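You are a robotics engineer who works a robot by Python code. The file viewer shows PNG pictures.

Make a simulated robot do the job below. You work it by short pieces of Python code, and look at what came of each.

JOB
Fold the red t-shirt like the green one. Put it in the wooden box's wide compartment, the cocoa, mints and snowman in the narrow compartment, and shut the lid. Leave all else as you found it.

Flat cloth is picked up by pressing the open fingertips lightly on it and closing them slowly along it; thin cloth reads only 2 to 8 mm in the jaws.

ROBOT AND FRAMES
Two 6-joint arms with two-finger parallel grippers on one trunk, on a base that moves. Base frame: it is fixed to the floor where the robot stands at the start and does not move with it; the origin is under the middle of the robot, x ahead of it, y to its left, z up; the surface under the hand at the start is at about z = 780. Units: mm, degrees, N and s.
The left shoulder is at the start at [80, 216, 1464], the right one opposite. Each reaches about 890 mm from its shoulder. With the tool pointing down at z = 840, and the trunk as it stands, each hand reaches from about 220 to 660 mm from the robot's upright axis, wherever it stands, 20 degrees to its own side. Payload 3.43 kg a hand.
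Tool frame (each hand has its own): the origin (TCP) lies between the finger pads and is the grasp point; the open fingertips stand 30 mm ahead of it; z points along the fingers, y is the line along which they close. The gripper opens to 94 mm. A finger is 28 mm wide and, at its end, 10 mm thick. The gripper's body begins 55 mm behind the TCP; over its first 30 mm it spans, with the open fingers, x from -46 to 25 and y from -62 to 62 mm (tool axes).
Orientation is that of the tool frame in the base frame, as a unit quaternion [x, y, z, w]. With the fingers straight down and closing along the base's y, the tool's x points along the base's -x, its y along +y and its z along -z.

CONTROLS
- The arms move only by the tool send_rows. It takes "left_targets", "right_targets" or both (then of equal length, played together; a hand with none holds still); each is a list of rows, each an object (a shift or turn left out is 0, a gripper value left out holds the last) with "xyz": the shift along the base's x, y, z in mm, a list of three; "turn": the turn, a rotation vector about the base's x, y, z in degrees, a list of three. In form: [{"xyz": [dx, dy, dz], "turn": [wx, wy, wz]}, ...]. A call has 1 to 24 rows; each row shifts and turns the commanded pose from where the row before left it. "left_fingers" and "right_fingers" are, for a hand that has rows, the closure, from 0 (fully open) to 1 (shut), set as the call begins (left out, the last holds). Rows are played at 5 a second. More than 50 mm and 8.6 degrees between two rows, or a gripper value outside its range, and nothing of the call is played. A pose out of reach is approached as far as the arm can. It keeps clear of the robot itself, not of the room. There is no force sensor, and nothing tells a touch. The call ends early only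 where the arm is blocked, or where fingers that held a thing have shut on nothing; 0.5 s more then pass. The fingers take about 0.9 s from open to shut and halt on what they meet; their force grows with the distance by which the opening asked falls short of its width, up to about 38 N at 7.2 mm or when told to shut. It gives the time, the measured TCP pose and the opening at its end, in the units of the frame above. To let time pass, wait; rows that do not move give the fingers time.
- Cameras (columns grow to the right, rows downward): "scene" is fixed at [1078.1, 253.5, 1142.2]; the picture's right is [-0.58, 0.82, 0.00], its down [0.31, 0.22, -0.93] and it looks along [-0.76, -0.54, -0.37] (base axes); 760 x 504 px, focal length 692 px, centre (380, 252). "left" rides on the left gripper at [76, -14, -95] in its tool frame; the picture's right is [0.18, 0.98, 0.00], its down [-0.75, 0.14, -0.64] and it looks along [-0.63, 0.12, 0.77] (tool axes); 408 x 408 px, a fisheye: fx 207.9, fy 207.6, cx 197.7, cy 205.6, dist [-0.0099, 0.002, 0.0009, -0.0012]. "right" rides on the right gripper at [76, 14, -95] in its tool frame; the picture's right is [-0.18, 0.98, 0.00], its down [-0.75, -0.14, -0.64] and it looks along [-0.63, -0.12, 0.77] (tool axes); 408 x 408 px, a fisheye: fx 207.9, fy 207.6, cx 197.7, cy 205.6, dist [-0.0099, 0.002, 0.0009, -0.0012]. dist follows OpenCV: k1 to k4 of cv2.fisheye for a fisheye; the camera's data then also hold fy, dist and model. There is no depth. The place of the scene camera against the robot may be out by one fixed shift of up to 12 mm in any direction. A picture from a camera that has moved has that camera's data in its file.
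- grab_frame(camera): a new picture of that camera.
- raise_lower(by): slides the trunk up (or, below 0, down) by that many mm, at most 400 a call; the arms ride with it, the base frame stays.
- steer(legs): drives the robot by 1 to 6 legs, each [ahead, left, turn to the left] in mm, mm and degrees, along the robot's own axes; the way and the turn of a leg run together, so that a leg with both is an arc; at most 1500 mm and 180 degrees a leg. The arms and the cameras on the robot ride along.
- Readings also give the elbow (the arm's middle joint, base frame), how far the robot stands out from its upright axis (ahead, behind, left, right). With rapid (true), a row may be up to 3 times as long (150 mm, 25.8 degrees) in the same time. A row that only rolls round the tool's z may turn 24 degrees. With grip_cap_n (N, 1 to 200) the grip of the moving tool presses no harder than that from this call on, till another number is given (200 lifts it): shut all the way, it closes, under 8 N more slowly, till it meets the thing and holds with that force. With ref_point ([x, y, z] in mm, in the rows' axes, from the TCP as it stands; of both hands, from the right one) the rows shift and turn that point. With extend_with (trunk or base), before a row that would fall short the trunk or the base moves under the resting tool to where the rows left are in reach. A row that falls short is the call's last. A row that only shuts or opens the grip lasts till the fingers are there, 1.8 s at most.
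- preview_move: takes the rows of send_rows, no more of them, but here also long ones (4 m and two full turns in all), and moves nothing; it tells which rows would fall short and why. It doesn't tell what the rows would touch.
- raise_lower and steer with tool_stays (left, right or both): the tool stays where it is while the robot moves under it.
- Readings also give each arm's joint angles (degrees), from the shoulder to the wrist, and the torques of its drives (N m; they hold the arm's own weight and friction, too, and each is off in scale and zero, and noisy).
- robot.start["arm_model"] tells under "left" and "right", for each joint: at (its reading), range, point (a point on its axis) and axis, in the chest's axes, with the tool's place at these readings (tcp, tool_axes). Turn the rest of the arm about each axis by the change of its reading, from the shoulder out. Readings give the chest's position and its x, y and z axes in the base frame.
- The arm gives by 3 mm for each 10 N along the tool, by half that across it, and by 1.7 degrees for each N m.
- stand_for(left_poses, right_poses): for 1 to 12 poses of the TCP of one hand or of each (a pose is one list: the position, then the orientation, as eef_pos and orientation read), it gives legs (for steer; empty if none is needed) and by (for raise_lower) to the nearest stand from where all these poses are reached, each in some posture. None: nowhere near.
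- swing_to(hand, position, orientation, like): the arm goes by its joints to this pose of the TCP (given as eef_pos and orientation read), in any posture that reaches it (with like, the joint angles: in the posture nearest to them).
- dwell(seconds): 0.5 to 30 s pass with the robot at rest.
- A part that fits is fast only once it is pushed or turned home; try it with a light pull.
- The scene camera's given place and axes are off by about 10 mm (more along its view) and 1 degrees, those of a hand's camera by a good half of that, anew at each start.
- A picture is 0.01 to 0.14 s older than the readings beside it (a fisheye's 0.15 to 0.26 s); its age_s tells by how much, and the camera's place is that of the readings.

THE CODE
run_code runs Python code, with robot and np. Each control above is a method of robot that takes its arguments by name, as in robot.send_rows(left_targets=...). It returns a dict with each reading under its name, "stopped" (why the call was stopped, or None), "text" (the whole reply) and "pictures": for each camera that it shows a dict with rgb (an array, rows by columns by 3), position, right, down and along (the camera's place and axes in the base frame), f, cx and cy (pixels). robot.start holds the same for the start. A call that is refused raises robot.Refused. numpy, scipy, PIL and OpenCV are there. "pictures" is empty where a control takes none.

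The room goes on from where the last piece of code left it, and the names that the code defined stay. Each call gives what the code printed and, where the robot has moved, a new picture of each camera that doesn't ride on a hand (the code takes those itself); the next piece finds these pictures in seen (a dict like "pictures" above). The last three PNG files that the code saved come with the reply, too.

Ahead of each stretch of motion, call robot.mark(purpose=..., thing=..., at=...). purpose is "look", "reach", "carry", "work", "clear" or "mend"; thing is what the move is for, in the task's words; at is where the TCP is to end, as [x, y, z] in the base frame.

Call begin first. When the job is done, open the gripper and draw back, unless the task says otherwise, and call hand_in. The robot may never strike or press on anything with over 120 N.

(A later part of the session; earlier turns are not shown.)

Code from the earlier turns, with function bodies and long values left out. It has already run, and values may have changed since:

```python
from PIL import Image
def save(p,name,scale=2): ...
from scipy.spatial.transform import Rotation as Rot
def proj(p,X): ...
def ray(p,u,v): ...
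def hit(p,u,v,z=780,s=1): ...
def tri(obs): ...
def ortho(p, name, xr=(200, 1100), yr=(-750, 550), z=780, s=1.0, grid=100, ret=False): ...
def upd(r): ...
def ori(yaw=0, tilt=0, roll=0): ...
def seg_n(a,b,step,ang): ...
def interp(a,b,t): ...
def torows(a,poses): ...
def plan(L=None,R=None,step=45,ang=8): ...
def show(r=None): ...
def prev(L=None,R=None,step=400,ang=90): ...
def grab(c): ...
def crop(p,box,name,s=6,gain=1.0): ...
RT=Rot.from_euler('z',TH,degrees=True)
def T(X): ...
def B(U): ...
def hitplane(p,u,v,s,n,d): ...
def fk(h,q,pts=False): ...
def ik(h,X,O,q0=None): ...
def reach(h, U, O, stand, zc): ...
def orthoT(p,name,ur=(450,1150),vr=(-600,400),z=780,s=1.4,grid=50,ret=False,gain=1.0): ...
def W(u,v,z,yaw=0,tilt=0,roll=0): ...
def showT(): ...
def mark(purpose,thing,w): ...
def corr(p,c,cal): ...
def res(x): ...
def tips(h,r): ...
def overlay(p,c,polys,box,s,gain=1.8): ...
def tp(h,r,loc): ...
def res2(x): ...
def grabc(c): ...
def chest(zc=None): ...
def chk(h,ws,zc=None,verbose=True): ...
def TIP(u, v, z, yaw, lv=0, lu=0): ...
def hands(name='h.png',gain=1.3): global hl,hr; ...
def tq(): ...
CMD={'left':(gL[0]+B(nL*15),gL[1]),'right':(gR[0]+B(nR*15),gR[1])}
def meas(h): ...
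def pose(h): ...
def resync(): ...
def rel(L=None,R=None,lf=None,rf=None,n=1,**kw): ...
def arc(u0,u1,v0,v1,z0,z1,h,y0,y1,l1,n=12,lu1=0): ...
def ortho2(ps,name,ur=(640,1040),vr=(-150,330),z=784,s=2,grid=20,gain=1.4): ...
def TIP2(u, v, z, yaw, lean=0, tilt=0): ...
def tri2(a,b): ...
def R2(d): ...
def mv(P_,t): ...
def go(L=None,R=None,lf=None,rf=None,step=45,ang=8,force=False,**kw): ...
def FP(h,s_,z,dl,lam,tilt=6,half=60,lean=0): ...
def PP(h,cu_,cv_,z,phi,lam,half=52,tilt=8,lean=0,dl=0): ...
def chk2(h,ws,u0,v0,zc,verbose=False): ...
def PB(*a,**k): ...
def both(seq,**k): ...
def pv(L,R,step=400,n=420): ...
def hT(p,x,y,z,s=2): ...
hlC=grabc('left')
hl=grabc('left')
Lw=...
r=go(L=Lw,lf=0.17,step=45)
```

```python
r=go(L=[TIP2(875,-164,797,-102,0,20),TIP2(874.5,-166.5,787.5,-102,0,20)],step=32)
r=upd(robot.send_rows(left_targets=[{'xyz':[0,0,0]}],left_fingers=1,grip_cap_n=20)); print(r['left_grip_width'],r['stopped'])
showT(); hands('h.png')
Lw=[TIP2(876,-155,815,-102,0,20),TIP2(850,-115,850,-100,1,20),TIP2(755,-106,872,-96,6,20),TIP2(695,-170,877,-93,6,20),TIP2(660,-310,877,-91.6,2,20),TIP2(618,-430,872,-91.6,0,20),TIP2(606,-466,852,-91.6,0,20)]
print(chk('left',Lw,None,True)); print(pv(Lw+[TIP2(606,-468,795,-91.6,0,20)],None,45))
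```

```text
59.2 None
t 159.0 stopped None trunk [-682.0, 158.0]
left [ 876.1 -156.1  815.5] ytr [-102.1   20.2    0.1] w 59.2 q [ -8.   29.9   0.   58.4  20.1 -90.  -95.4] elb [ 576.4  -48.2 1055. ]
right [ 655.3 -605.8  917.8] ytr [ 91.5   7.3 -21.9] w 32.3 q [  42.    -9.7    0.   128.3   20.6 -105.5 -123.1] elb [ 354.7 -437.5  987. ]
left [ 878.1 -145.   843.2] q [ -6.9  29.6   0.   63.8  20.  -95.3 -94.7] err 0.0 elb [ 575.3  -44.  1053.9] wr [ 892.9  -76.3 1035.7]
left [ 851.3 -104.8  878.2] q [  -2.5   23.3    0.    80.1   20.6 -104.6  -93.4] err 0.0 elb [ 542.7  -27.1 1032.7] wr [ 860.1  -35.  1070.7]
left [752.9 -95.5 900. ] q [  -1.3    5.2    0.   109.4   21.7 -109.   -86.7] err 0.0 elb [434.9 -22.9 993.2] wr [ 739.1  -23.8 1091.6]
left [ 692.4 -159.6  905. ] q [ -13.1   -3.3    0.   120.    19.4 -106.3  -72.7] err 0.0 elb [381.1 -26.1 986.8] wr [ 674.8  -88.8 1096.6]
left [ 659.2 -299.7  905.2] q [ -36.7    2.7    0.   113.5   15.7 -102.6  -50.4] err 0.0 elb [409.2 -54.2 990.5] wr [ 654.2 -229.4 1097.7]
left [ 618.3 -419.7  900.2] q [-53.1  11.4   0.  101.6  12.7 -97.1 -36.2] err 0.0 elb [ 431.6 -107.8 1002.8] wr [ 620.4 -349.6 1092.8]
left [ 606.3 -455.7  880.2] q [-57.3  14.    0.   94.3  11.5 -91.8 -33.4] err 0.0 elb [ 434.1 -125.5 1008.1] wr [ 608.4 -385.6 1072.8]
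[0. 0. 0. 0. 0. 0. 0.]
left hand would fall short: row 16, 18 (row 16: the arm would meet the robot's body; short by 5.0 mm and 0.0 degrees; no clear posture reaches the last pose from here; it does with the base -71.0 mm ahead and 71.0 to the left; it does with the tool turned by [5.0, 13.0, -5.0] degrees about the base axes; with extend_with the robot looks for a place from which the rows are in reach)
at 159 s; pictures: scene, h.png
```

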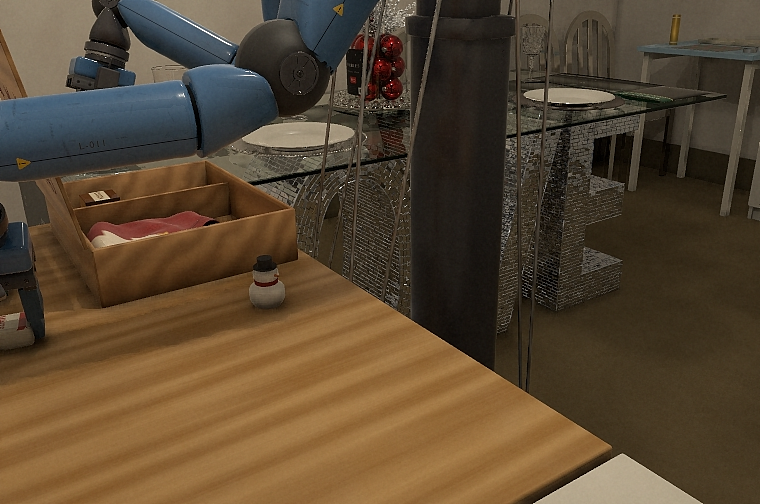

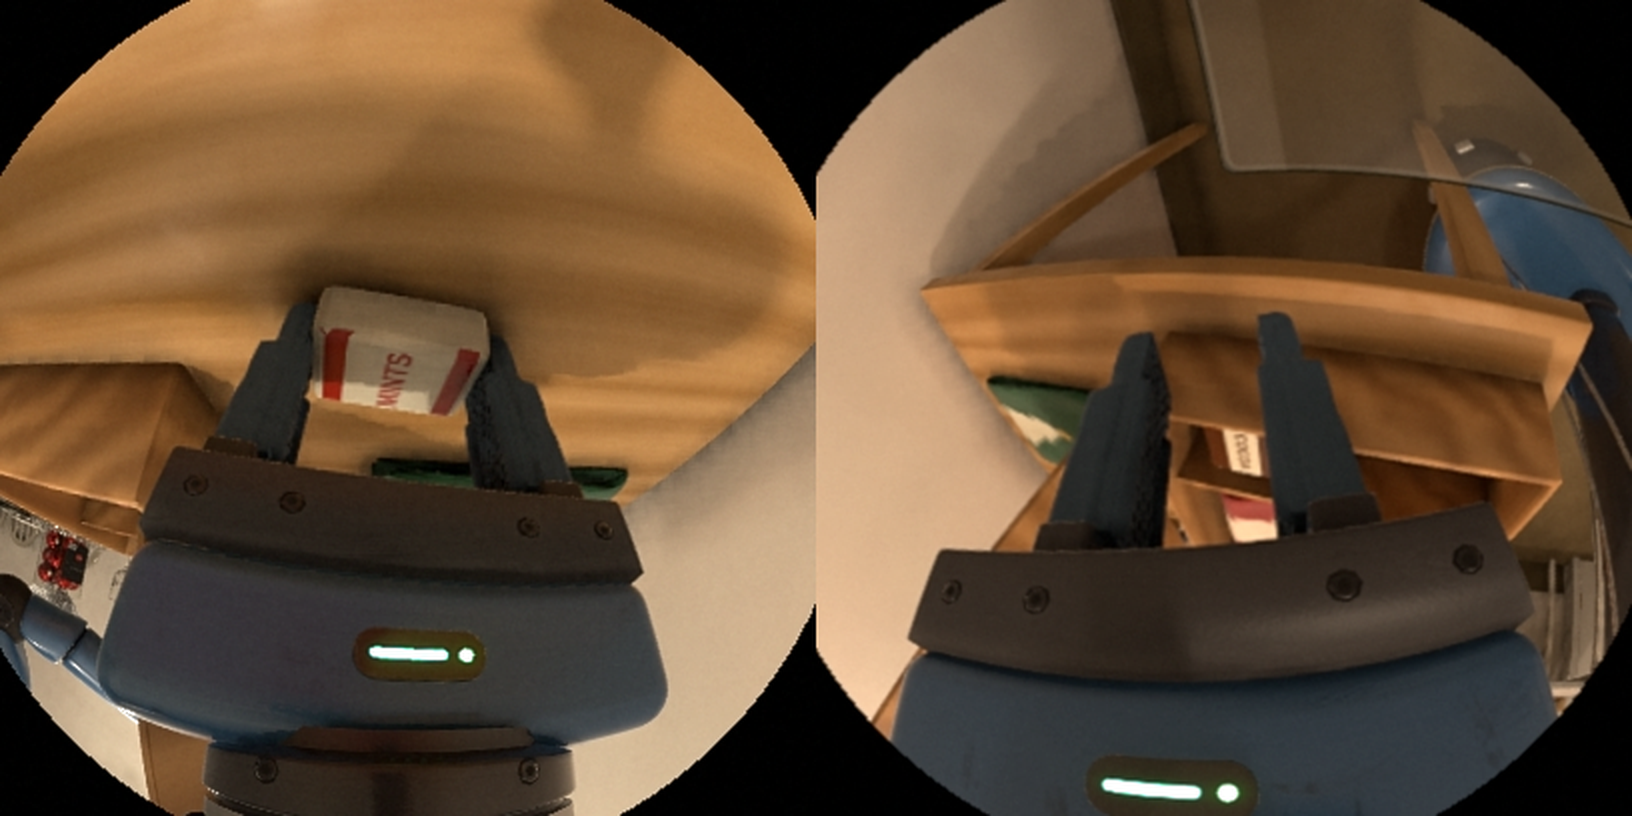

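```python
Lw=[TIP2(876,-155,815,-102,0,20),TIP2(850,-115,850,-100,1,20),TIP2(755,-106,872,-96,6,20),TIP2(695,-170,877,-94,6,20),TIP2(660,-310,877,-94,2,21),TIP2(620,-425,872,-95,-1,22),TIP2(607,-458,848,-95,-1.5,22)]
end=TIP2(606,-462,796,-95,-1.5,22)
print(chk('left',Lw+[end],None,True)); t=pv(Lw+[end],None,45); print(t)
assert t.startswith('every')
mark('carry','mints',end)
r=go(L=Lw,step=42)
showT(); hands('h.png')
ortho2([hl],'o.png',(480,800),(-560,-380),838,4,10,1.4)
```

```text
left [ 878.1 -145.   843.2] q [ -6.9  29.6   0.   63.8  20.  -95.3 -94.7] err 0.0 elb [ 575.3  -44.  1053.9] wr [ 892.9  -76.3 1035.7]
left [ 851.3 -104.8  878.2] q [  -2.5   23.3    0.    80.1   20.6 -104.6  -93.4] err 0.0 elb [ 542.7  -27.1 1032.7] wr [ 860.1  -35.  1070.7]
left [752.9 -95.5 900. ] q [  -1.3    5.2    0.   109.4   21.7 -109.   -86.7] err 0.0 elb [434.9 -22.9 993.2] wr [ 739.1  -23.8 1091.6]
left [ 692.6 -159.6  905. ] q [ -13.    -3.1    0.   119.8   19.7 -106.6  -73.7] err 0.0 elb [382.4 -26.4 986.9] wr [ 676.2  -88.5 1096.6]
left [ 659.7 -299.2  905. ] q [ -35.8    2.7    0.   113.2   17.3 -102.5  -53.2] err 0.0 elb [409.8 -53.6 990.5] wr [ 657.8 -225.4 1096.2]
left [ 621.5 -413.9  899.8] q [-50.8  11.    0.  101.6  16.3 -97.1 -41.2] err 0.0 elb [ 433.2 -103.  1002. ] wr [ 631.9 -337.6 1089.8]
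left [ 608.8 -446.9  875.8] q [-54.8  13.    0.   94.4  15.5 -91.5 -39. ] err 0.0 elb [ 435.  -117.7 1006. ] wr [ 620.9 -370.8 1065.8]
left [ 607.8 -450.9  823.8] q [-55.2  12.6   0.   85.6  15.5 -82.5 -41.1] err 0.0 elb [ 432.6 -115.9 1005.1] wr [ 619.9 -374.8 1013.8]
[0. 0. 0. 0. 0. 0. 0. 0.]
every row is in reach
t 163.2 stopped None trunk [-682.0, 158.0]
left [ 607.6 -447.1  875.3] ytr [-95.1  21.8  -1.3] w 59.2 q [-55.   13.    0.   94.4  15.3 -91.6 -38.9] elb [ 434.9 -118.2 1006. ]
right [ 655.2 -605.8  917.9] ytr [ 91.5   7.2 -22. ] w 32.3 q [  42.    -9.7    0.   128.3   20.6 -105.5 -123.1] elb [ 354.7 -437.5  987. ]
at 163 s; pictures: scene, h.png, o.png
```

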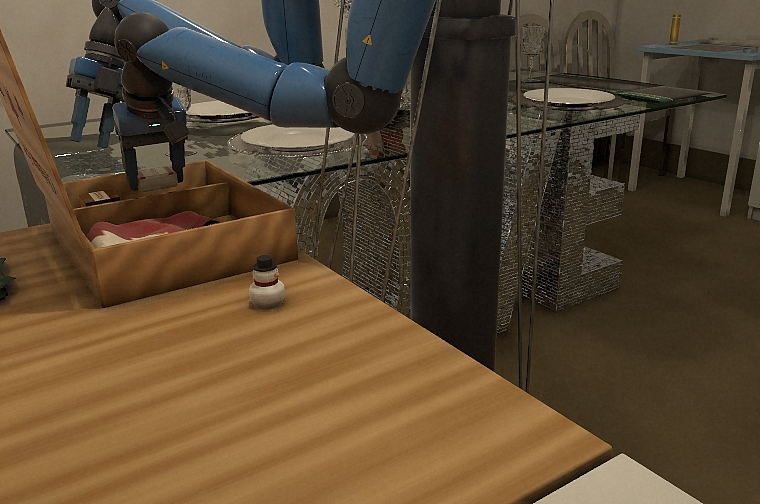

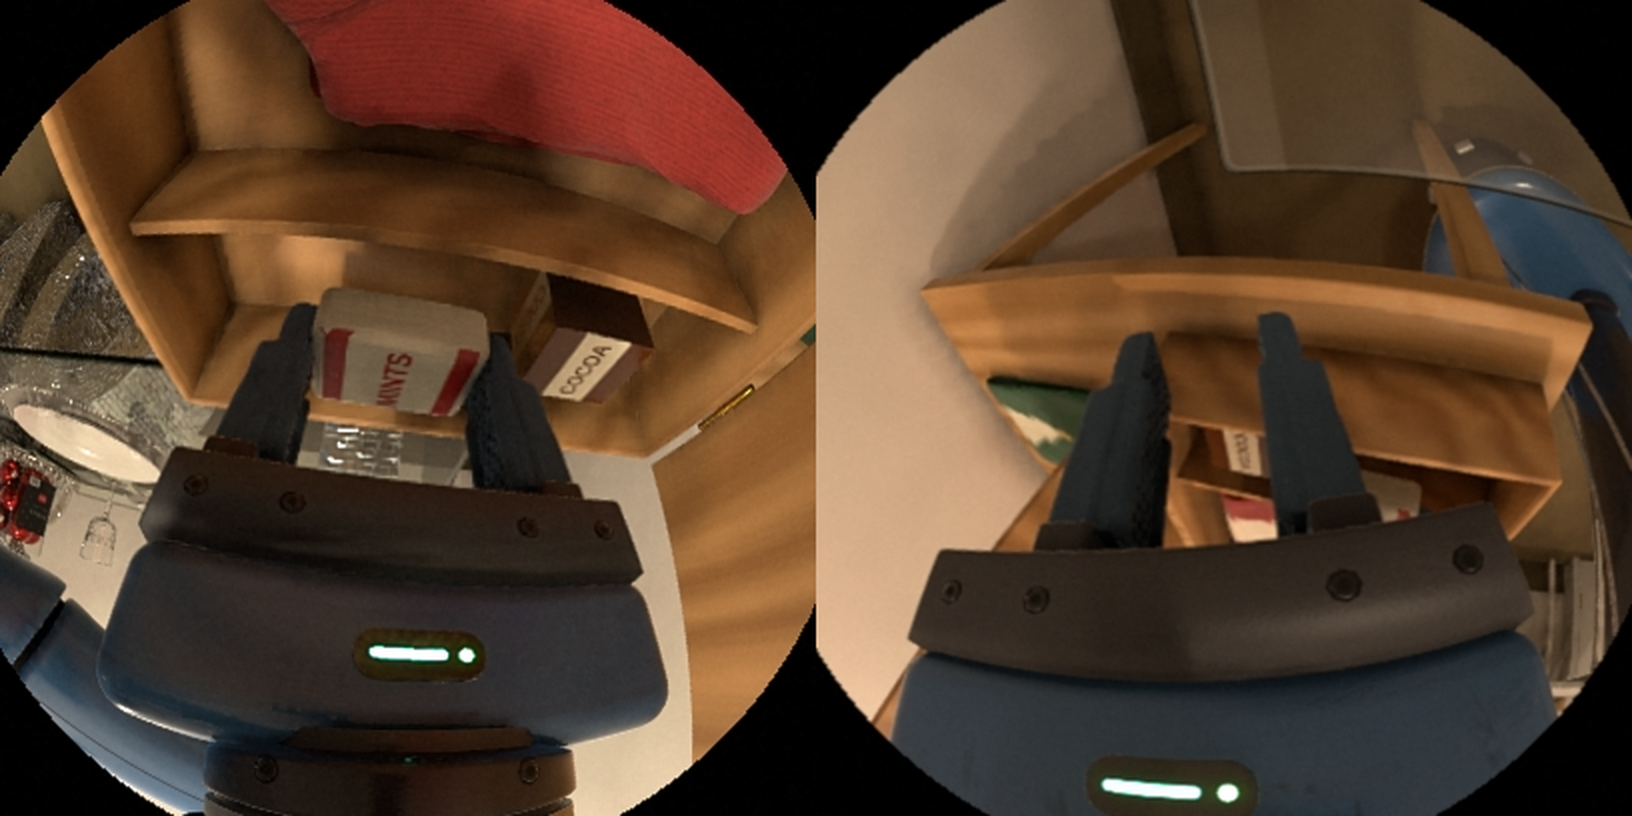

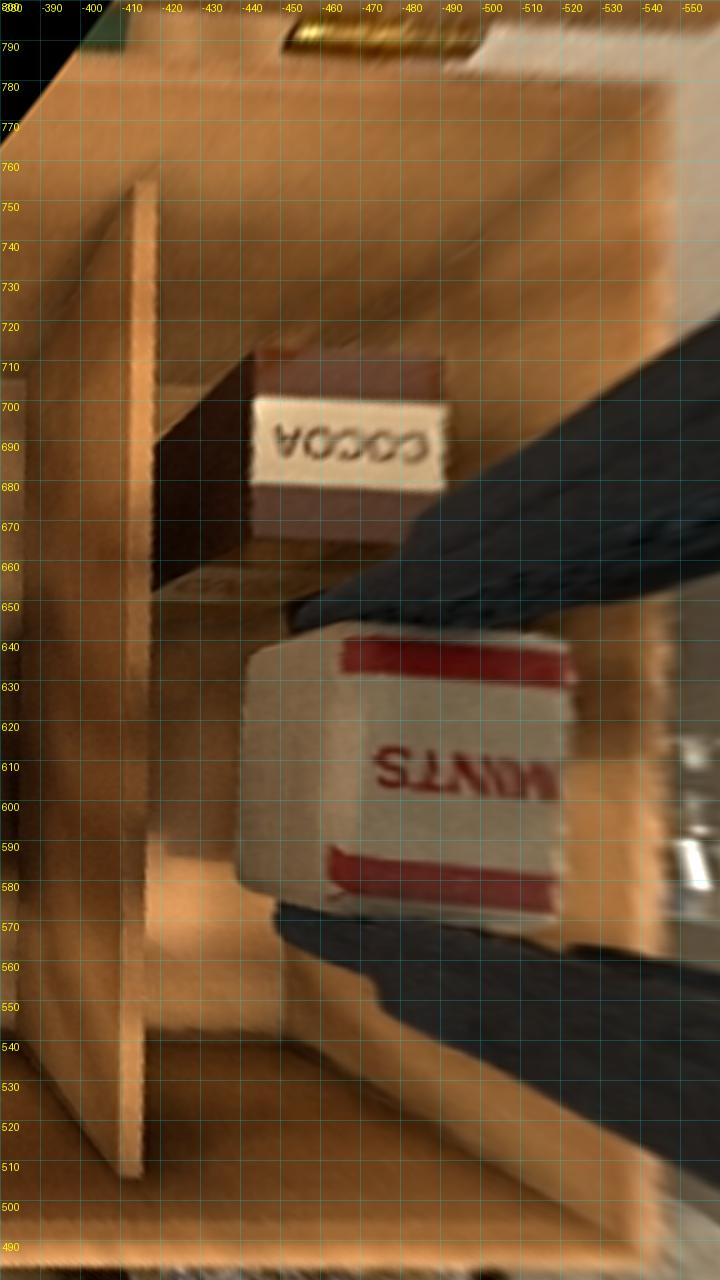

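```python
r=go(L=[TIP2(606,-461,812,-95,-1.5,22),TIP2(606,-462,795.5,-95,-1.5,22)],step=22)
mark('clear','mints',TIP2(606,-462,900,-95,-1.5,22))
r=upd(robot.send_rows(left_targets=[{'xyz':[0,0,0]}],left_fingers=0.27)); print(r['left_grip_width'])
hands('h.png')
RB=RT*Rot.from_euler('z',-1.6,degrees=True)
HG=np.array([770.,-187.,855.])
def LID(th,rho=215,ins=18,off=0,psi=0):
    t=np.radians(th); rr=np.array([-np.cos(t),0,np.sin(t)]); n=np.array([np.sin(t),0,np.cos(t)]); vv=np.array([0,1.,0])
    p=np.radians(psi); z=-vv*np.cos(p)-rr*np.sin(p); x=-rr*np.cos(p)+vv*np.sin(p); y=np.cross(z,x)
    O=RB*Rot.from_matrix(np.array([x,y,z]).T)
    tip=B(HG)+RB.apply(rr*rho+n*off-vv*ins)
    return (tip-O.apply([0,0,30]),O)
for zc in (1350,1420,1480):
    print('zc',zc)
    print(chk('right',[TIP2(603,-200,880,90,0,12),TIP2(603,-82,860,90,0,12),TIP2(603,-78,787,90,0,12),TIP2(603,-120,875,90,0,12),TIP2(570,-300,875,45,0,12),TIP2(542,-463,875,-1.6,0,12),TIP2(545,-463,793,-1.6,0,12)],zc,True))
    print(chk('left',[TIP2(700,-100,950,-92,0,40),TIP2(760,-100,1020,-92,0,65)]+[LID(a) for a in (102,80,60,40,20,4)],zc,True))
```

```text
69.4
zc 1350
right [ 603.  -206.2  909.3] q [ -40.7   -3.8    0.   123.2    9.6 -111.1  -44.1] err 0.0 elb [ 383.2 -445.4  986.1] wr [ 602.9 -248.8 1109.9]
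right [603.  -88.2 889.3] q [ -53.5    8.5    0.   105.     7.1 -103.6  -33.1] err 0.0 elb [ 425.8 -380.4  997.2] wr [ 602.9 -130.8 1089.9]
right [603.  -84.2 816.3] q [-53.8   7.    0.   93.6   6.9 -90.7 -34.4] err 0.0 elb [ 419.8 -388.   994.9] wr [ 602.9 -126.8 1016.9]
right [ 603.  -126.2  904.3] q [ -50.1    4.7    0.   112.6    7.9 -107.7  -35.8] err 0.0 elb [ 415.4 -401.9  992. ] wr [ 602.9 -168.8 1104.9]
right [ 565.6 -304.4  904.3] q [ -35.3  -21.9    0.   137.7    1.8 -103.9   -7.9] err 0.0 elb [ 292.4 -513.9 1000.1] wr [ 535.4 -334.5 1104.9]
right [ 535.8 -462.8  904.3] q [  4.7 -37.9   0.  146.    0.4 -96.1  -1.9] err 0.0 elb [ 180.5 -441.8 1041.4] wr [ 493.2 -461.6 1104.9]
right [ 538.8 -462.8  822.3] q [  4.7 -38.4   0.  131.4   0.4 -81.   -2. ] err 0.0 elb [ 177.7 -441.9 1043.1] wr [ 496.2 -461.6 1022.9]
[0. 0. 0. 0. 0. 0. 0.]
left [700.7 -80.7 973. ] q [  11.    -0.3    0.   120.4   47.2 -115.   -79. ] err 26.3 elb [399.7 -15.4 987.6] wr [ 686.3   46.2 1115.1]
left [ 760.9  -72.8 1032.7] q [  17.5   12.6    0.   103.9   74.7 -115.   -72. ] err 13.0 elb [ 474.1   13.8 1004.5] wr [ 759.2  109.6 1113.1]
left [ 815.  -176.3 1065.3] q [  5.3  17.2   0.   88.4  92.2 -97.7 -62.2] err 0.0 elb [ 507.1   -6.8 1015.1] wr [ 820.8   28.7 1065.2]
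left [ 733.  -174.  1066.7] q [  7.1   4.7   0.  105.4  93.4 -99.2 -79.6] err 0.0 elb [431.1 -13.3 992. ] wr [ 738.8   31.  1066.7]
left [ 662.9 -172.  1041.2] q [   9.3   -6.8    0.   113.4   93.5 -101.5 -103.1] err 0.0 elb [359.  -23.9 985.9] wr [ 668.7   32.9 1041.2]
left [ 605.7 -170.4  993.2] q [  12.   -16.4    0.   113.2   91.8 -104.6 -132.9] err 0.0 elb [300.2 -37.9 992. ] wr [611.5  34.5 993.2]
left [ 568.4 -169.4  928.5] q [  14.5  -20.9    0.   104.9   88.2 -107.1 -166.3] err 0.0 elb [273.8 -48.3 998.4] wr [574.2  35.5 928.5]
left [ 555.9 -169.   870. ] q [  13.2  -20.5    0.   102.6   82.4 -106.4 -172. ] err 59.9 elb [276.  -45.6 997.7] wr [575.9  31.  917.8]
[26. 13.  0.  0.  0.  0.  0. 60.]
zc 1420
right [ 603.  -206.2  909.3] q [-40.7  -7.    0.  113.3   9.  -98.2 -46.3] err 0.0 elb [ 368.1 -458.9 1055.9] wr [ 602.9 -248.8 1109.9]
right [603.  -88.2 889.3] q [-53.5   6.5   0.   94.8   6.9 -91.4 -34.6] err 0.0 elb [ 418.5 -390.7 1064.2] wr [ 602.9 -130.8 1089.9]
right [603.  -84.2 816.3] q [-53.8   7.4   0.   80.4   7.  -78.1 -35.9] err 0.0 elb [ 421.5 -385.6 1065.6] wr [ 602.9 -126.8 1016.9]
right [ 603.  -126.2  904.3] q [-50.1   2.    0.  102.9   7.5 -95.4 -37.5] err 0.0 elb [ 404.6 -415.4 1059.2] wr [ 602.9 -168.8 1104.9]
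right [ 565.6 -304.4  904.3] q [-35.3 -24.6   0.  126.6   1.8 -90.1  -8.4] err 0.0 elb [ 279.3 -523.6 1075.2] wr [ 535.4 -334.5 1104.9]
right [ 535.8 -462.8  904.3] q [  4.7 -39.1   0.  133.8   0.4 -82.8  -2. ] err 0.0 elb [ 174.3 -441.4 1115.4] wr [ 493.2 -461.6 1104.9]
right [ 538.8 -462.8  822.3] q [  4.7 -36.5   0.  117.9   0.4 -69.5  -2. ] err 0.0 elb [ 188.2 -442.6 1106.7] wr [ 496.2 -461.6 1022.9]
[0. 0. 0. 0. 0. 0. 0.]
left [700.7 -80.7 973. ] q [  11.1   -0.1    0.   109.8   43.  -114.   -87.5] err 0.0 elb [ 401.   -15.  1057.7] wr [ 705.4   51.  1130. ]
left [ 760.9  -72.8 1032.7] q [  17.5   11.5    0.    93.6   69.  -114.7  -84.2] err 0.0 elb [ 467.8   11.8 1072.4] wr [ 767.5  112.9 1119.3]
left [ 815.  -176.3 1065.3] q [  5.3  16.7   0.   76.7  90.5 -98.  -74.6] err 0.0 elb [ 503.7   -7.2 1083.6] wr [ 820.8   28.7 1065.2]
left [ 733.  -174.  1066.7] q [  7.1   3.3   0.   94.4  91.3 -99.7 -92.1] err 0.0 elb [ 422.4  -14.6 1060.5] wr [ 738.8   30.9 1066.7]
left [ 662.9 -172.  1041.2] q [   9.3   -7.5    0.   101.5   90.8 -102.  -115.9] err 0.0 elb [ 354.6  -24.8 1056. ] wr [ 668.7   32.9 1041.1]
left [ 605.7 -170.4  993.2] q [  12.   -15.2    0.    99.7   88.5 -104.6 -145.8] err 0.0 elb [ 307.2  -36.3 1060.8] wr [611.5  34.5 993.1]
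left [ 568.4 -169.4  928.5] q [  14.   -17.9    0.    92.6   83.7 -105.9 -172. ] err 19.5 elb [ 291.4  -42.7 1064. ] wr [577.8  34.5 944.6]
left [ 555.9 -169.   870. ] q [  10.2  -18.7    0.    94.2   76.6 -100.7 -172. ] err 93.9 elb [ 285.7  -38.7 1065. ] wr [578.1  19.7 949.8]
[ 0.  0.  0.  0.  0.  0. 20. 94.]
zc 1480
right [ 603.  -206.2  909.3] q [-40.7  -7.7   0.  103.2   8.9 -87.5 -48. ] err 0.0 elb [ 364.7 -462.  1116. ] wr [ 602.9 -248.8 1109.9]
right [603.  -88.2 889.3] q [-53.5   6.6   0.   83.8   7.  -80.7 -35.9] err 0.0 elb [ 419.  -390.  1124.4] wr [ 602.9 -130.8 1089.9]
right [603.  -84.2 816.3] q [-53.8  10.2   0.   65.7   7.5 -66.2 -37.5] err 0.0 elb [ 431.3 -371.7 1130. ] wr [ 602.9 -126.8 1016.9]
right [ 603.  -126.2  904.3] q [-50.1   1.5   0.   92.6   7.5 -84.8 -38.9] err 0.0 elb [ 402.7 -417.7 1118.9] wr [ 602.9 -168.8 1104.9]
right [ 565.6 -304.4  904.3] q [-35.3 -24.6   0.  115.8   1.8 -79.3  -8.7] err 0.0 elb [ 279.4 -523.5 1135.1] wr [ 535.4 -334.5 1104.9]
right [ 535.8 -462.8  904.3] q [  4.7 -37.8   0.  122.5   0.4 -72.7  -2.1] err 0.0 elb [ 181.  -441.8 1171.1] wr [ 493.2 -461.6 1104.9]
right [ 538.8 -462.8  822.3] q [  4.7 -33.2   0.  105.1   0.5 -59.9  -2.1] err 0.0 elb [ 206.3 -443.7 1156.6] wr [ 496.2 -461.6 1022.9]
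[0. 0. 0. 0. 0. 0. 0.]
left [700.7 -80.7 973. ] q [  11.1   -1.3    0.   100.3   40.4 -106.   -95.1] err 0.0 elb [ 393.2  -16.7 1117. ] wr [ 705.3   51.  1130. ]
left [ 760.9  -72.8 1032.7] q [  17.5   10.9    0.    83.5   65.  -110.6  -94.8] err 0.0 elb [ 464.8   10.8 1131.4] wr [ 767.5  112.9 1119.2]
left [ 815.  -176.3 1065.3] q [  5.3  18.4   0.   63.2  88.8 -98.  -86.5] err 0.0 elb [ 514.    -6.  1148.1] wr [ 820.8   28.7 1065.2]
left [ 733.  -174.  1066.7] q [   7.1    4.1    0.    82.8   89.5  -99.8 -103.2] err 0.0 elb [ 427.   -13.9 1121.3] wr [ 738.8   30.9 1066.7]
left [ 662.9 -172.  1041.2] q [   9.3   -6.2    0.    89.3   88.5 -101.9 -127. ] err 0.0 elb [ 363.   -23.2 1115.9] wr [ 668.7   32.9 1041.1]
left [ 605.7 -170.4  993.2] q [  12.   -12.3    0.    85.9   85.8 -104.1 -156.9] err 0.0 elb [ 325.   -32.2 1118.2] wr [611.5  34.5 993.1]
left [ 568.4 -169.4  928.5] q [  12.6  -15.5    0.    84.4   79.3 -102.5 -172. ] err 49.9 elb [ 305.7  -37.3 1121. ] wr [580.6  29.7 972.2]
left [ 555.9 -169.   870. ] q [   6.4  -17.4    0.    87.5   71.7  -93.  -172. ] err 121.4 elb [ 292.9  -32.3 1123.2] wr [576.5   4.8 980.4]
[  0.   0.   0.   0.   0.   0.  50. 121.]
at 165 s; pictures: scene, h.png
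```

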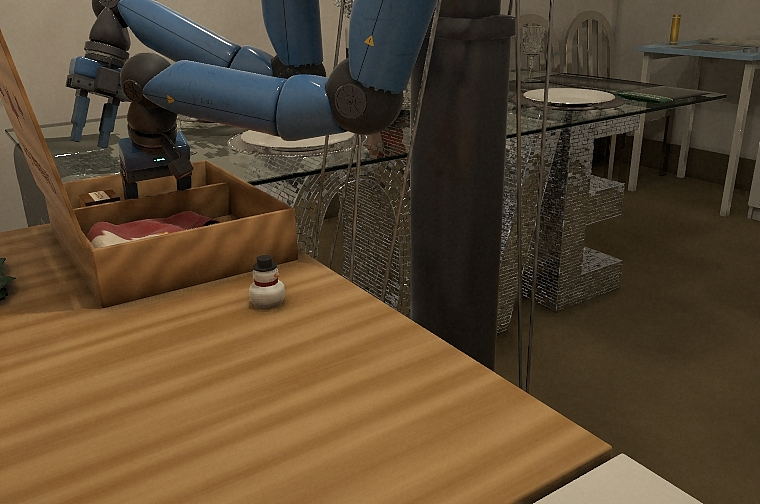

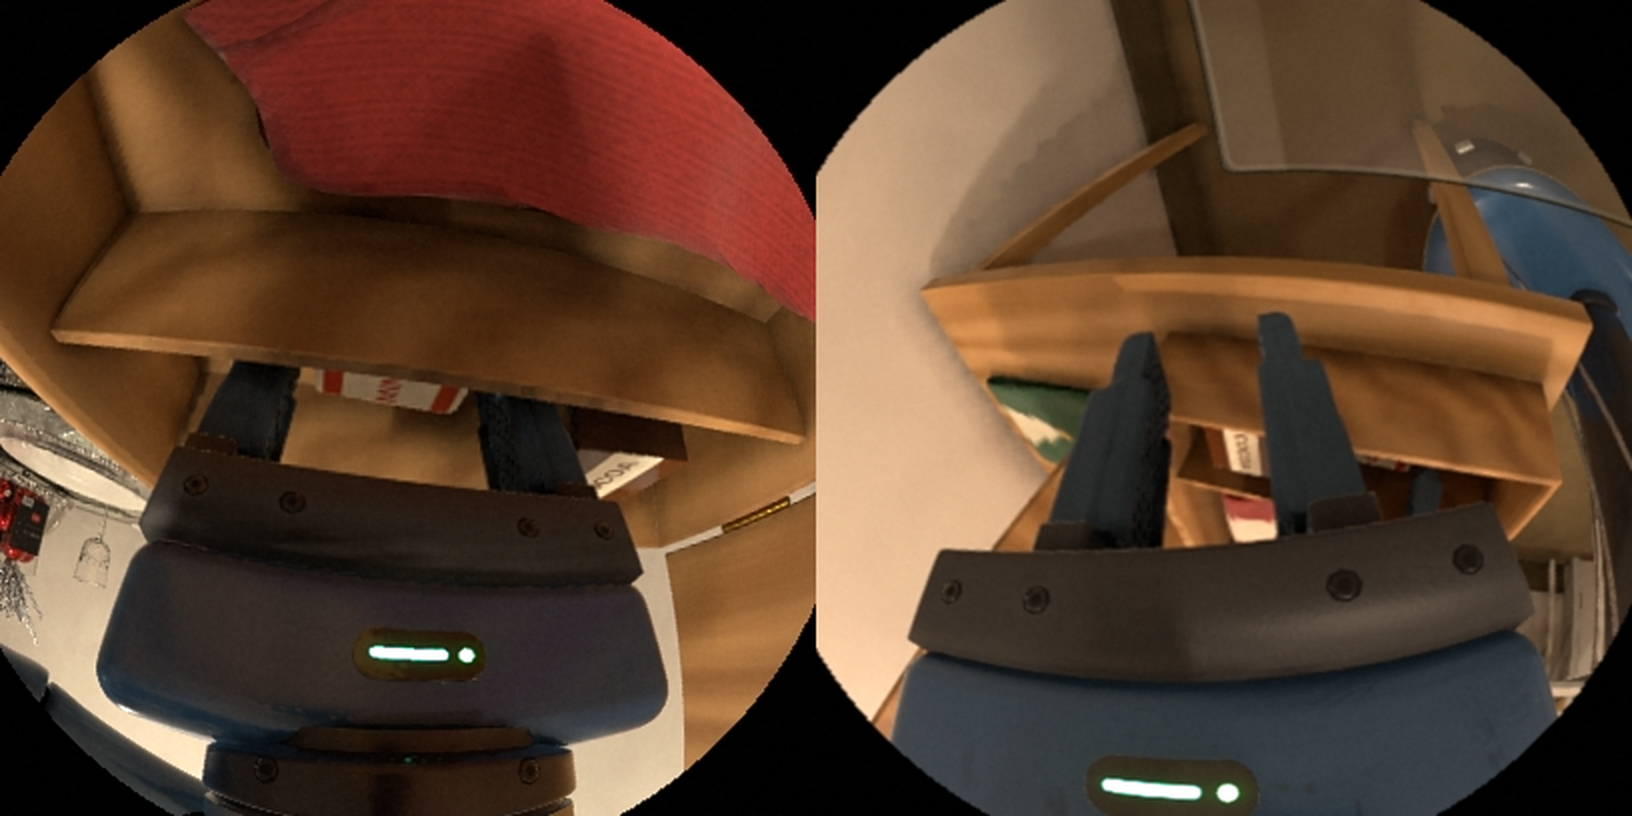

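```python
r=upd(robot.raise_lower(by=70,tool_stays='right')); resync(); showT(); hands('h.png')
Lw=[TIP2(630,-380,880,-94,0,21),TIP2(660,-200,890,-92,4,20),TIP2(660,-30,895,-91,8,20),TIP2(650,120,900,-90,10,20)]
Rw=[TIP2(660,-570,886,90,-17,9),TIP2(640,-420,882,90,-10,11),TIP2(618,-250,876,90,-4,12),TIP2(603,-92,856,90,0,12)]
for w in Rw: print(T(w[0]-w[1].apply([0,0,205])))
print(T(CMD['right'][0]-CMD['right'][1].apply([0,0,205])))
print(chk('left',Lw,None,True),chk('right',Rw,None,True)); print(pv(Lw,Rw,45))
```

```text
t 166.8 stopped None trunk [-752.0, 88.0]
left [ 607.1 -450.3  892.6] ytr [-95.1  21.8  -1.3] w 69.4 q [-55.4  12.5   0.   85.7  15.3 -82.5 -41.1] elb [ 432.  -116.1 1075. ]
right [ 655.4 -605.8  916.9] ytr [ 91.5   7.3 -21.9] w 32.3 q [  42.   -12.8    0.   117.9   19.9  -92.8 -127.9] elb [ 340.3 -424.7 1059. ]
[ 591.3 -605.2 1108. ]
[ 599.2 -464.2 1109.2]
[ 601.6 -298.7 1105.3]
[ 603.  -140.9 1085.9]
[ 579.6 -632.  1105.6]
left [ 630.7 -369.3  908. ] q [-46.4   4.8   0.   98.5  15.6 -89.1 -47.1] err 0.0 elb [ 412.4  -70.4 1062.6] wr [ 636.  -296.  1099.4]
left [ 658.3 -189.7  918.1] q [-20.   -8.6   0.  114.9  17.9 -95.9 -68.9] err 0.0 elb [ 348.3  -17.  1056.8] wr [ 646.5 -119.2 1110.3]
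left [656.  -19.8 922.9] q [  14.4  -12.4    0.   118.9   22.  -103.2  -99.4] err 0.0 elb [ 325.2  -33.9 1058.7] wr [ 628.8   50.2 1113.7]
left [644.8 130.1 927.8] q [  41.2   -3.3    0.   110.9   23.2 -111.9 -122.6] err 0.0 elb [ 377.1  -12.  1056.7] wr [ 609.2  199.3 1117.5]
right [ 651.2 -574.5  914.3] q [  35.9  -13.9    0.   119.2   16.9  -95.7 -120.3] err 0.0 elb [ 331.6 -424.9 1059.9] wr [ 591.2 -605.2 1107.9]
right [ 634.8 -425.6  911. ] q [  3.7 -20.3   0.  124.4  11.3 -94.3 -89.8] err 0.0 elb [ 282.4 -449.9 1067.9] wr [ 599.1 -464.1 1109.2]
right [ 615.9 -256.2  905.3] q [-33.1 -12.2   0.  117.2   7.6 -94.9 -54. ] err 0.0 elb [ 340.1 -476.8 1058.6] wr [ 601.6 -298.7 1105.3]
right [603.  -98.2 885.3] q [-52.7   5.1   0.   95.6   7.1 -91.  -35.5] err 0.0 elb [ 414.5 -398.1 1063. ] wr [ 602.9 -140.8 1085.9]
[0. 0. 0. 0.] [0. 0. 0. 0.]
every row is in reach
at 167 s; pictures: scene, h.png
```

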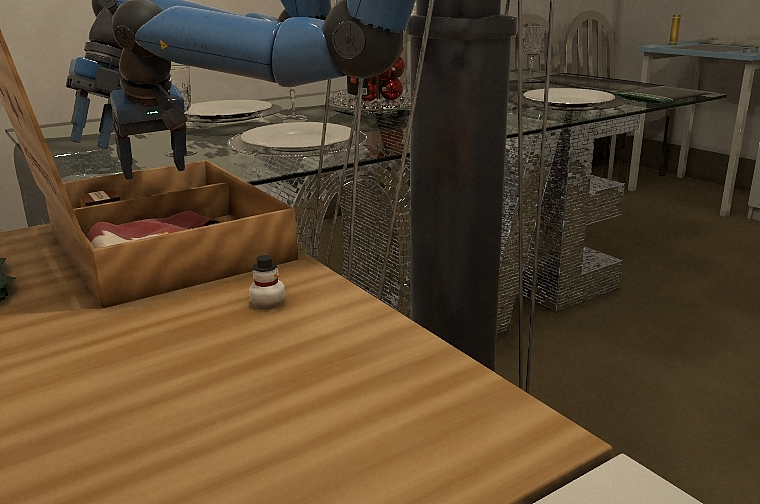

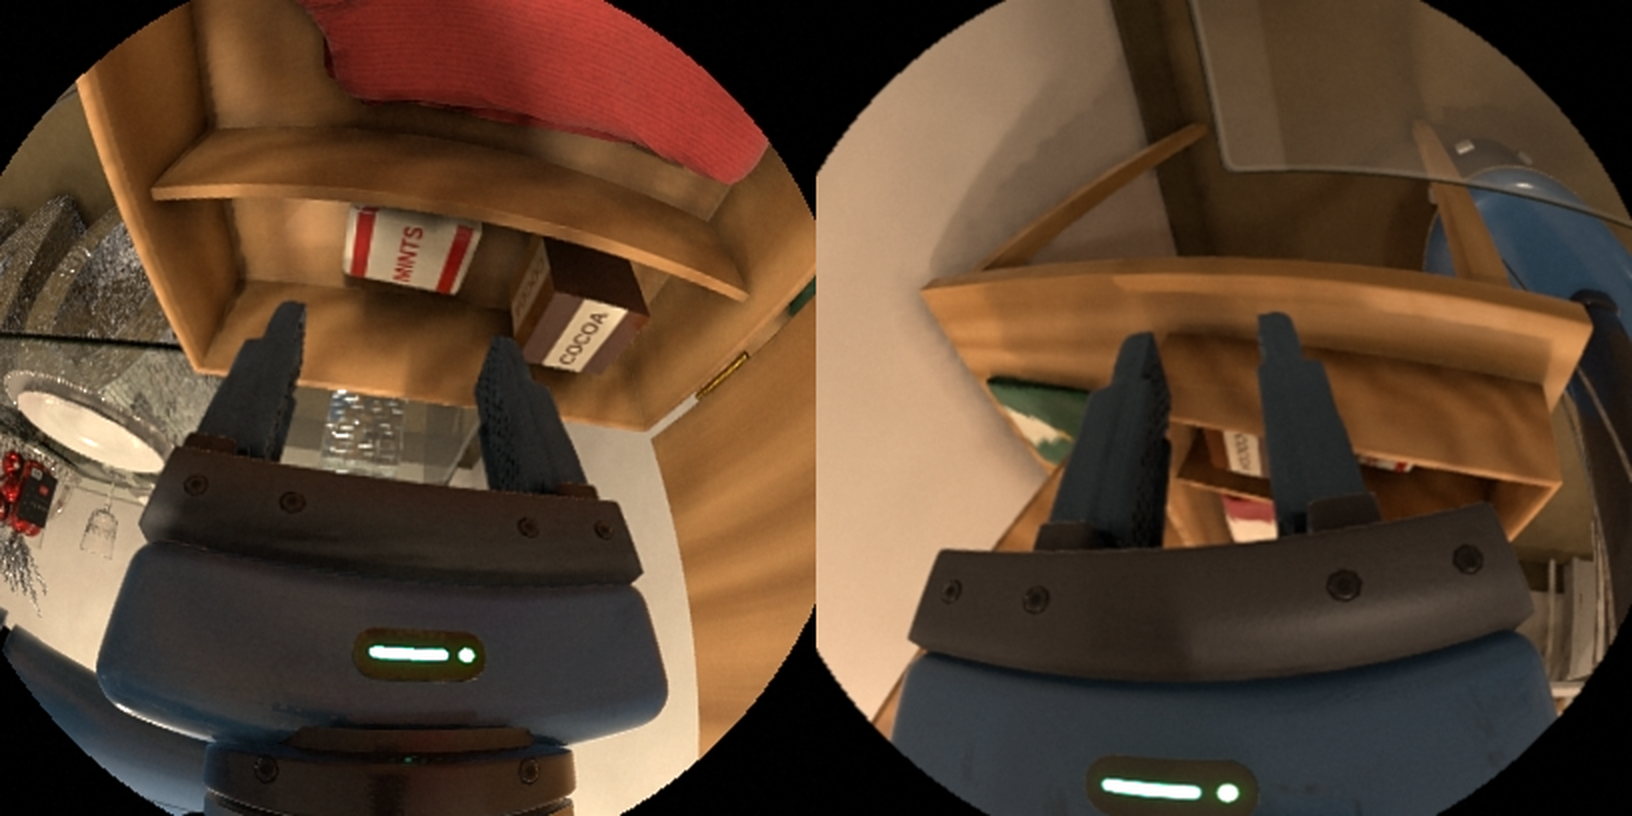

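```python
hlM=hl
mark('reach','snowman',TIP2(603,-78,787,90,0,12))
r=go(L=Lw,R=Rw,lf=0,rf=0.28,step=45)
showT(); hands('h.png')
crop(hr,(150,100,260,210),'a.png',9,1.2)
ortho2([hl,hr],'o.png',(540,670),(-150,-10),798,5,10,1.2)
```

```text
t 170.3 stopped None trunk [-752.0, 88.0]
left [643.8 130.2 927.9] ytr [-90.2  20.4  10.2] w 93.8 q [  41.5   -3.4    0.   111.    23.7 -112.1 -122.9] elb [ 377.   -11.7 1057. ]
right [602.3 -98.  886.3] ytr [89.9 12.  -0. ] w 67.3 q [-52.8   5.    0.   96.    6.9 -91.1 -35.2] elb [ 413.7 -398.3 1063. ]
at 170 s; pictures: scene, h.png, a.png, o.png
```

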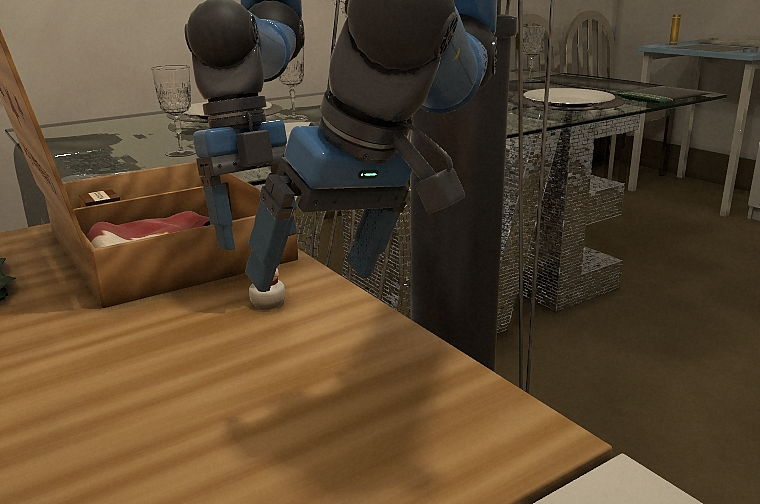

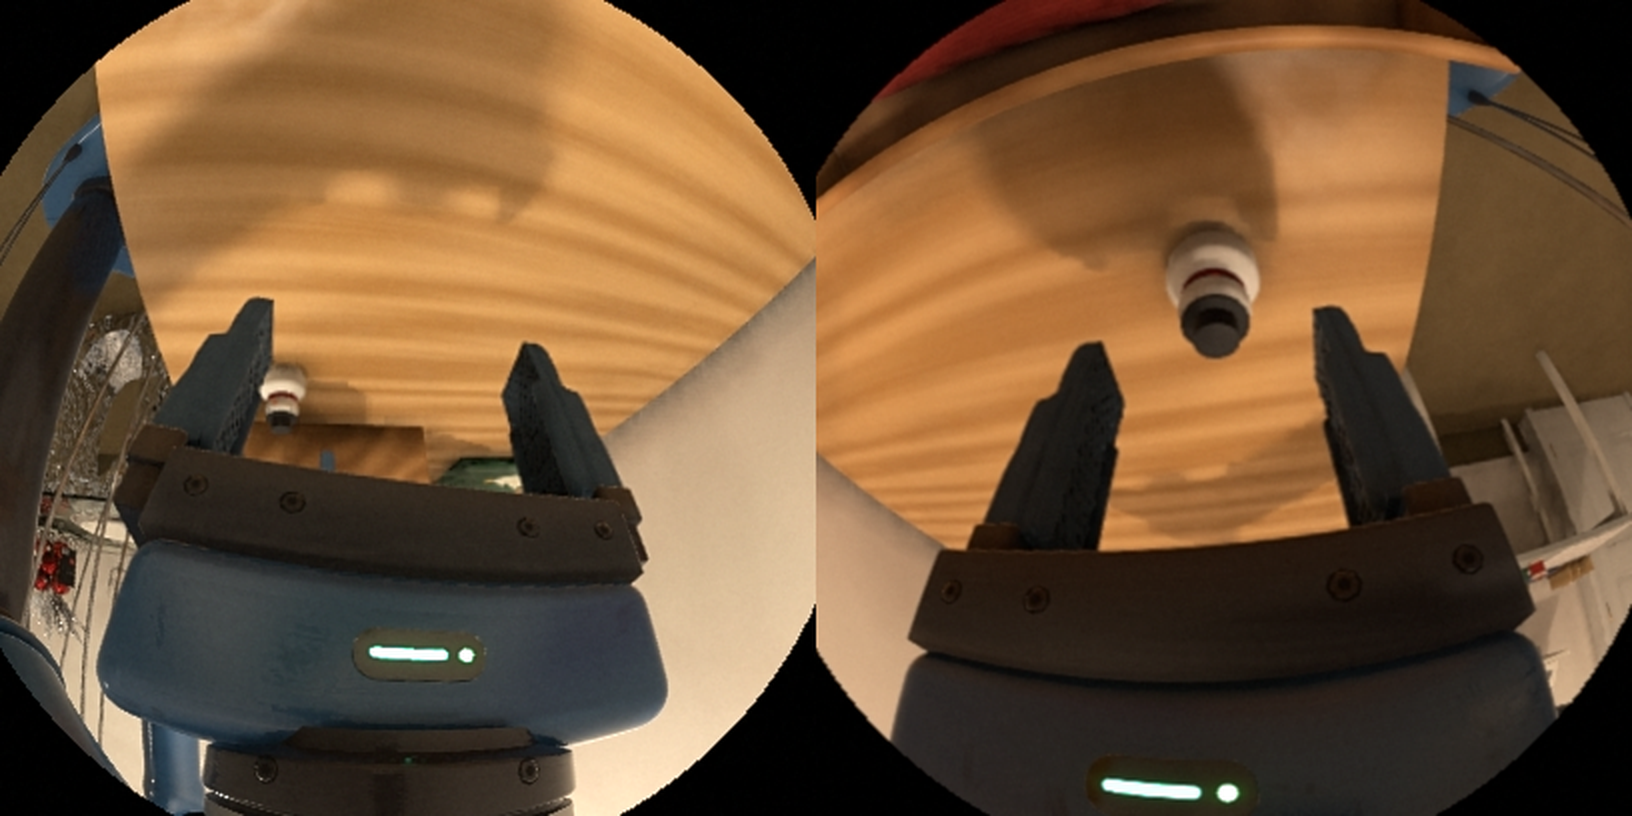

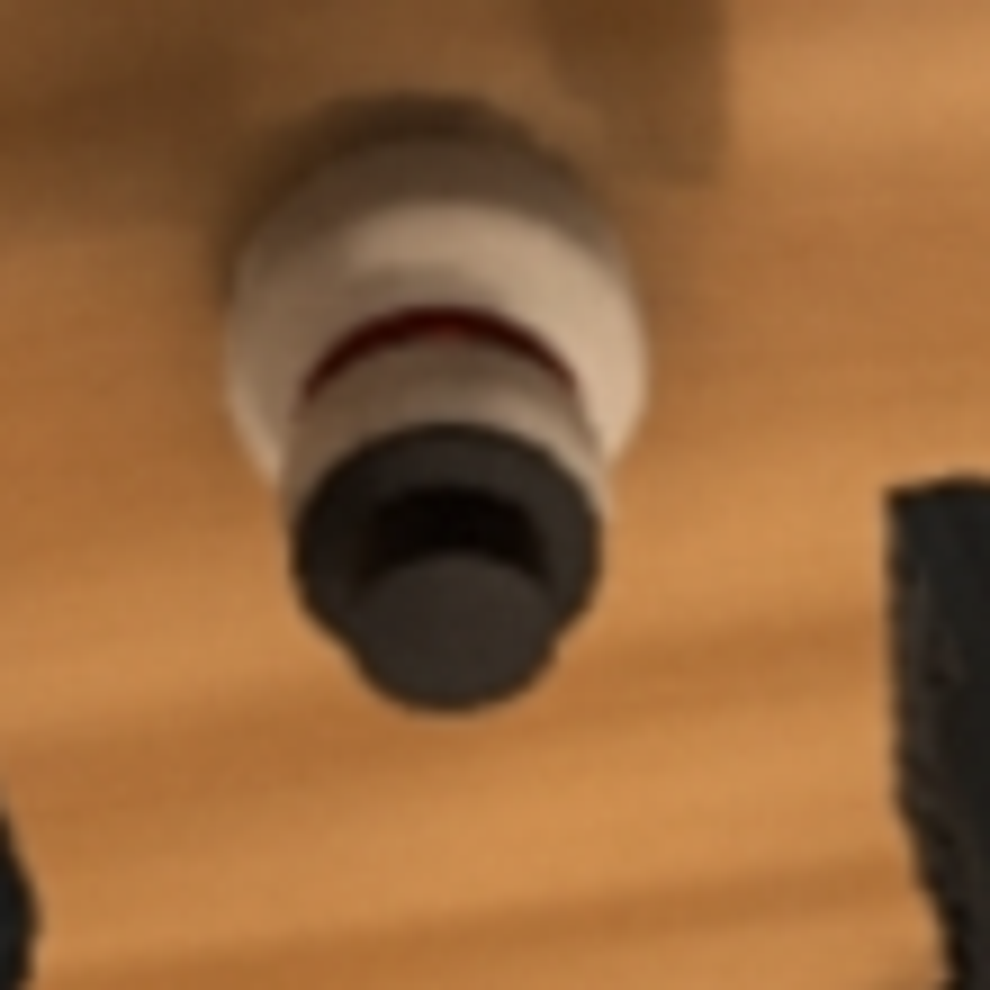

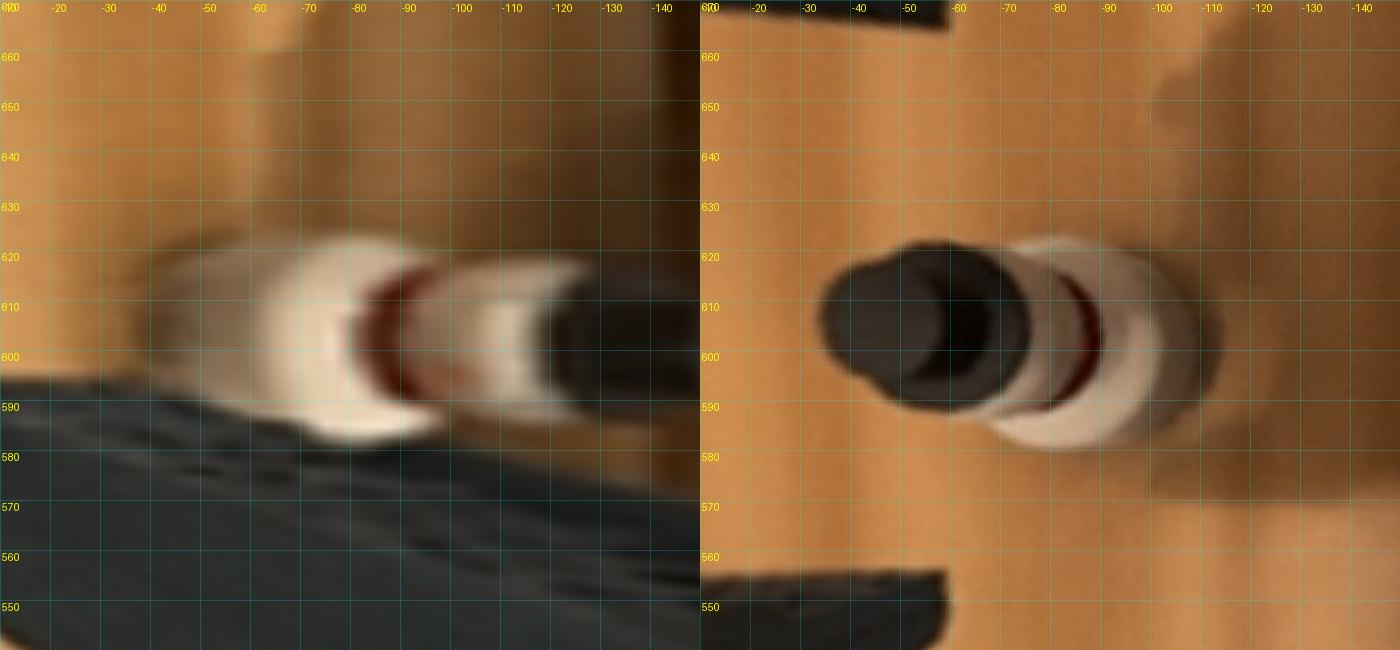

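```python
r=go(R=[TIP2(602.5,-81,800,90,0,12),TIP2(602.5,-79,785.5,90,0,12)],step=30)
r=upd(robot.send_rows(right_targets=[{'xyz':[0,0,0]}],right_fingers=1,grip_cap_n=18)); print(r['right_grip_width'],r['stopped'])
showT(); hands('h.png')
Rw=[TIP2(602,-84,830,90,0,12),TIP2(598,-125,872,82,0,12),TIP2(580,-260,878,50,0,12),TIP2(556,-410,878,12,0,12),TIP2(546,-462,866,-1.6,0,12)]
end=TIP2(546,-464,792.5,-1.6,0,12)
print(chk('right',Rw+[end],None,True)); print(pv(None,Rw+[end],45))
```

```text
40.5 None
t 173.6 stopped None trunk [-752.0, 88.0]
left [644.  129.9 927.9] ytr [-90.3  20.3  10.2] w 93.8 q [  41.4   -3.4    0.   111.    23.6 -112.1 -122.8] elb [ 376.4  -13.  1057. ]
right [602.2 -85.4 815.1] ytr [89.9 12.   0. ] w 40.5 q [-53.9   7.2   0.   80.5   7.  -77.8 -35.8] elb [ 420.3 -387.3 1066. ]
right [602.  -90.2 859.3] q [-53.5   5.9   0.   90.    6.9 -86.1 -35.3] err 0.0 elb [ 416.6 -393.3 1063.9] wr [ 601.9 -132.8 1059.9]
right [ 597.1 -131.2  901.3] q [-51.1   0.2   0.  104.3   6.  -94.  -28.8] err 0.0 elb [ 397.  -423.6 1058.3] wr [ 591.1 -173.3 1101.9]
right [ 576.  -264.8  907.3] q [-40.7 -18.9   0.  123.1   1.7 -92.3  -7.9] err 0.0 elb [ 312.3 -508.6 1065.7] wr [ 548.6 -297.3 1107.9]
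right [ 549.9 -411.3  907.3] q [-12.9 -35.6   0.  132.9  -0.4 -85.3   2.1] err 0.0 elb [ 198.1 -497.8 1104.3] wr [ 508.2 -420.1 1107.9]
right [ 539.8 -461.8  895.3] q [  4.2 -38.3   0.  131.8   0.3 -81.6  -1.5] err 0.0 elb [ 178.4 -443.2 1113.1] wr [ 497.2 -460.6 1095.9]
right [ 539.8 -463.8  821.8] q [  5.2 -36.3   0.  117.7   0.6 -69.4  -2.6] err 0.0 elb [ 189.5 -440.9 1106.4] wr [ 497.2 -462.6 1022.4]
[0. 0. 0. 0. 0. 0.]
every row is in reach
at 174 s; pictures: scene, h.png
```

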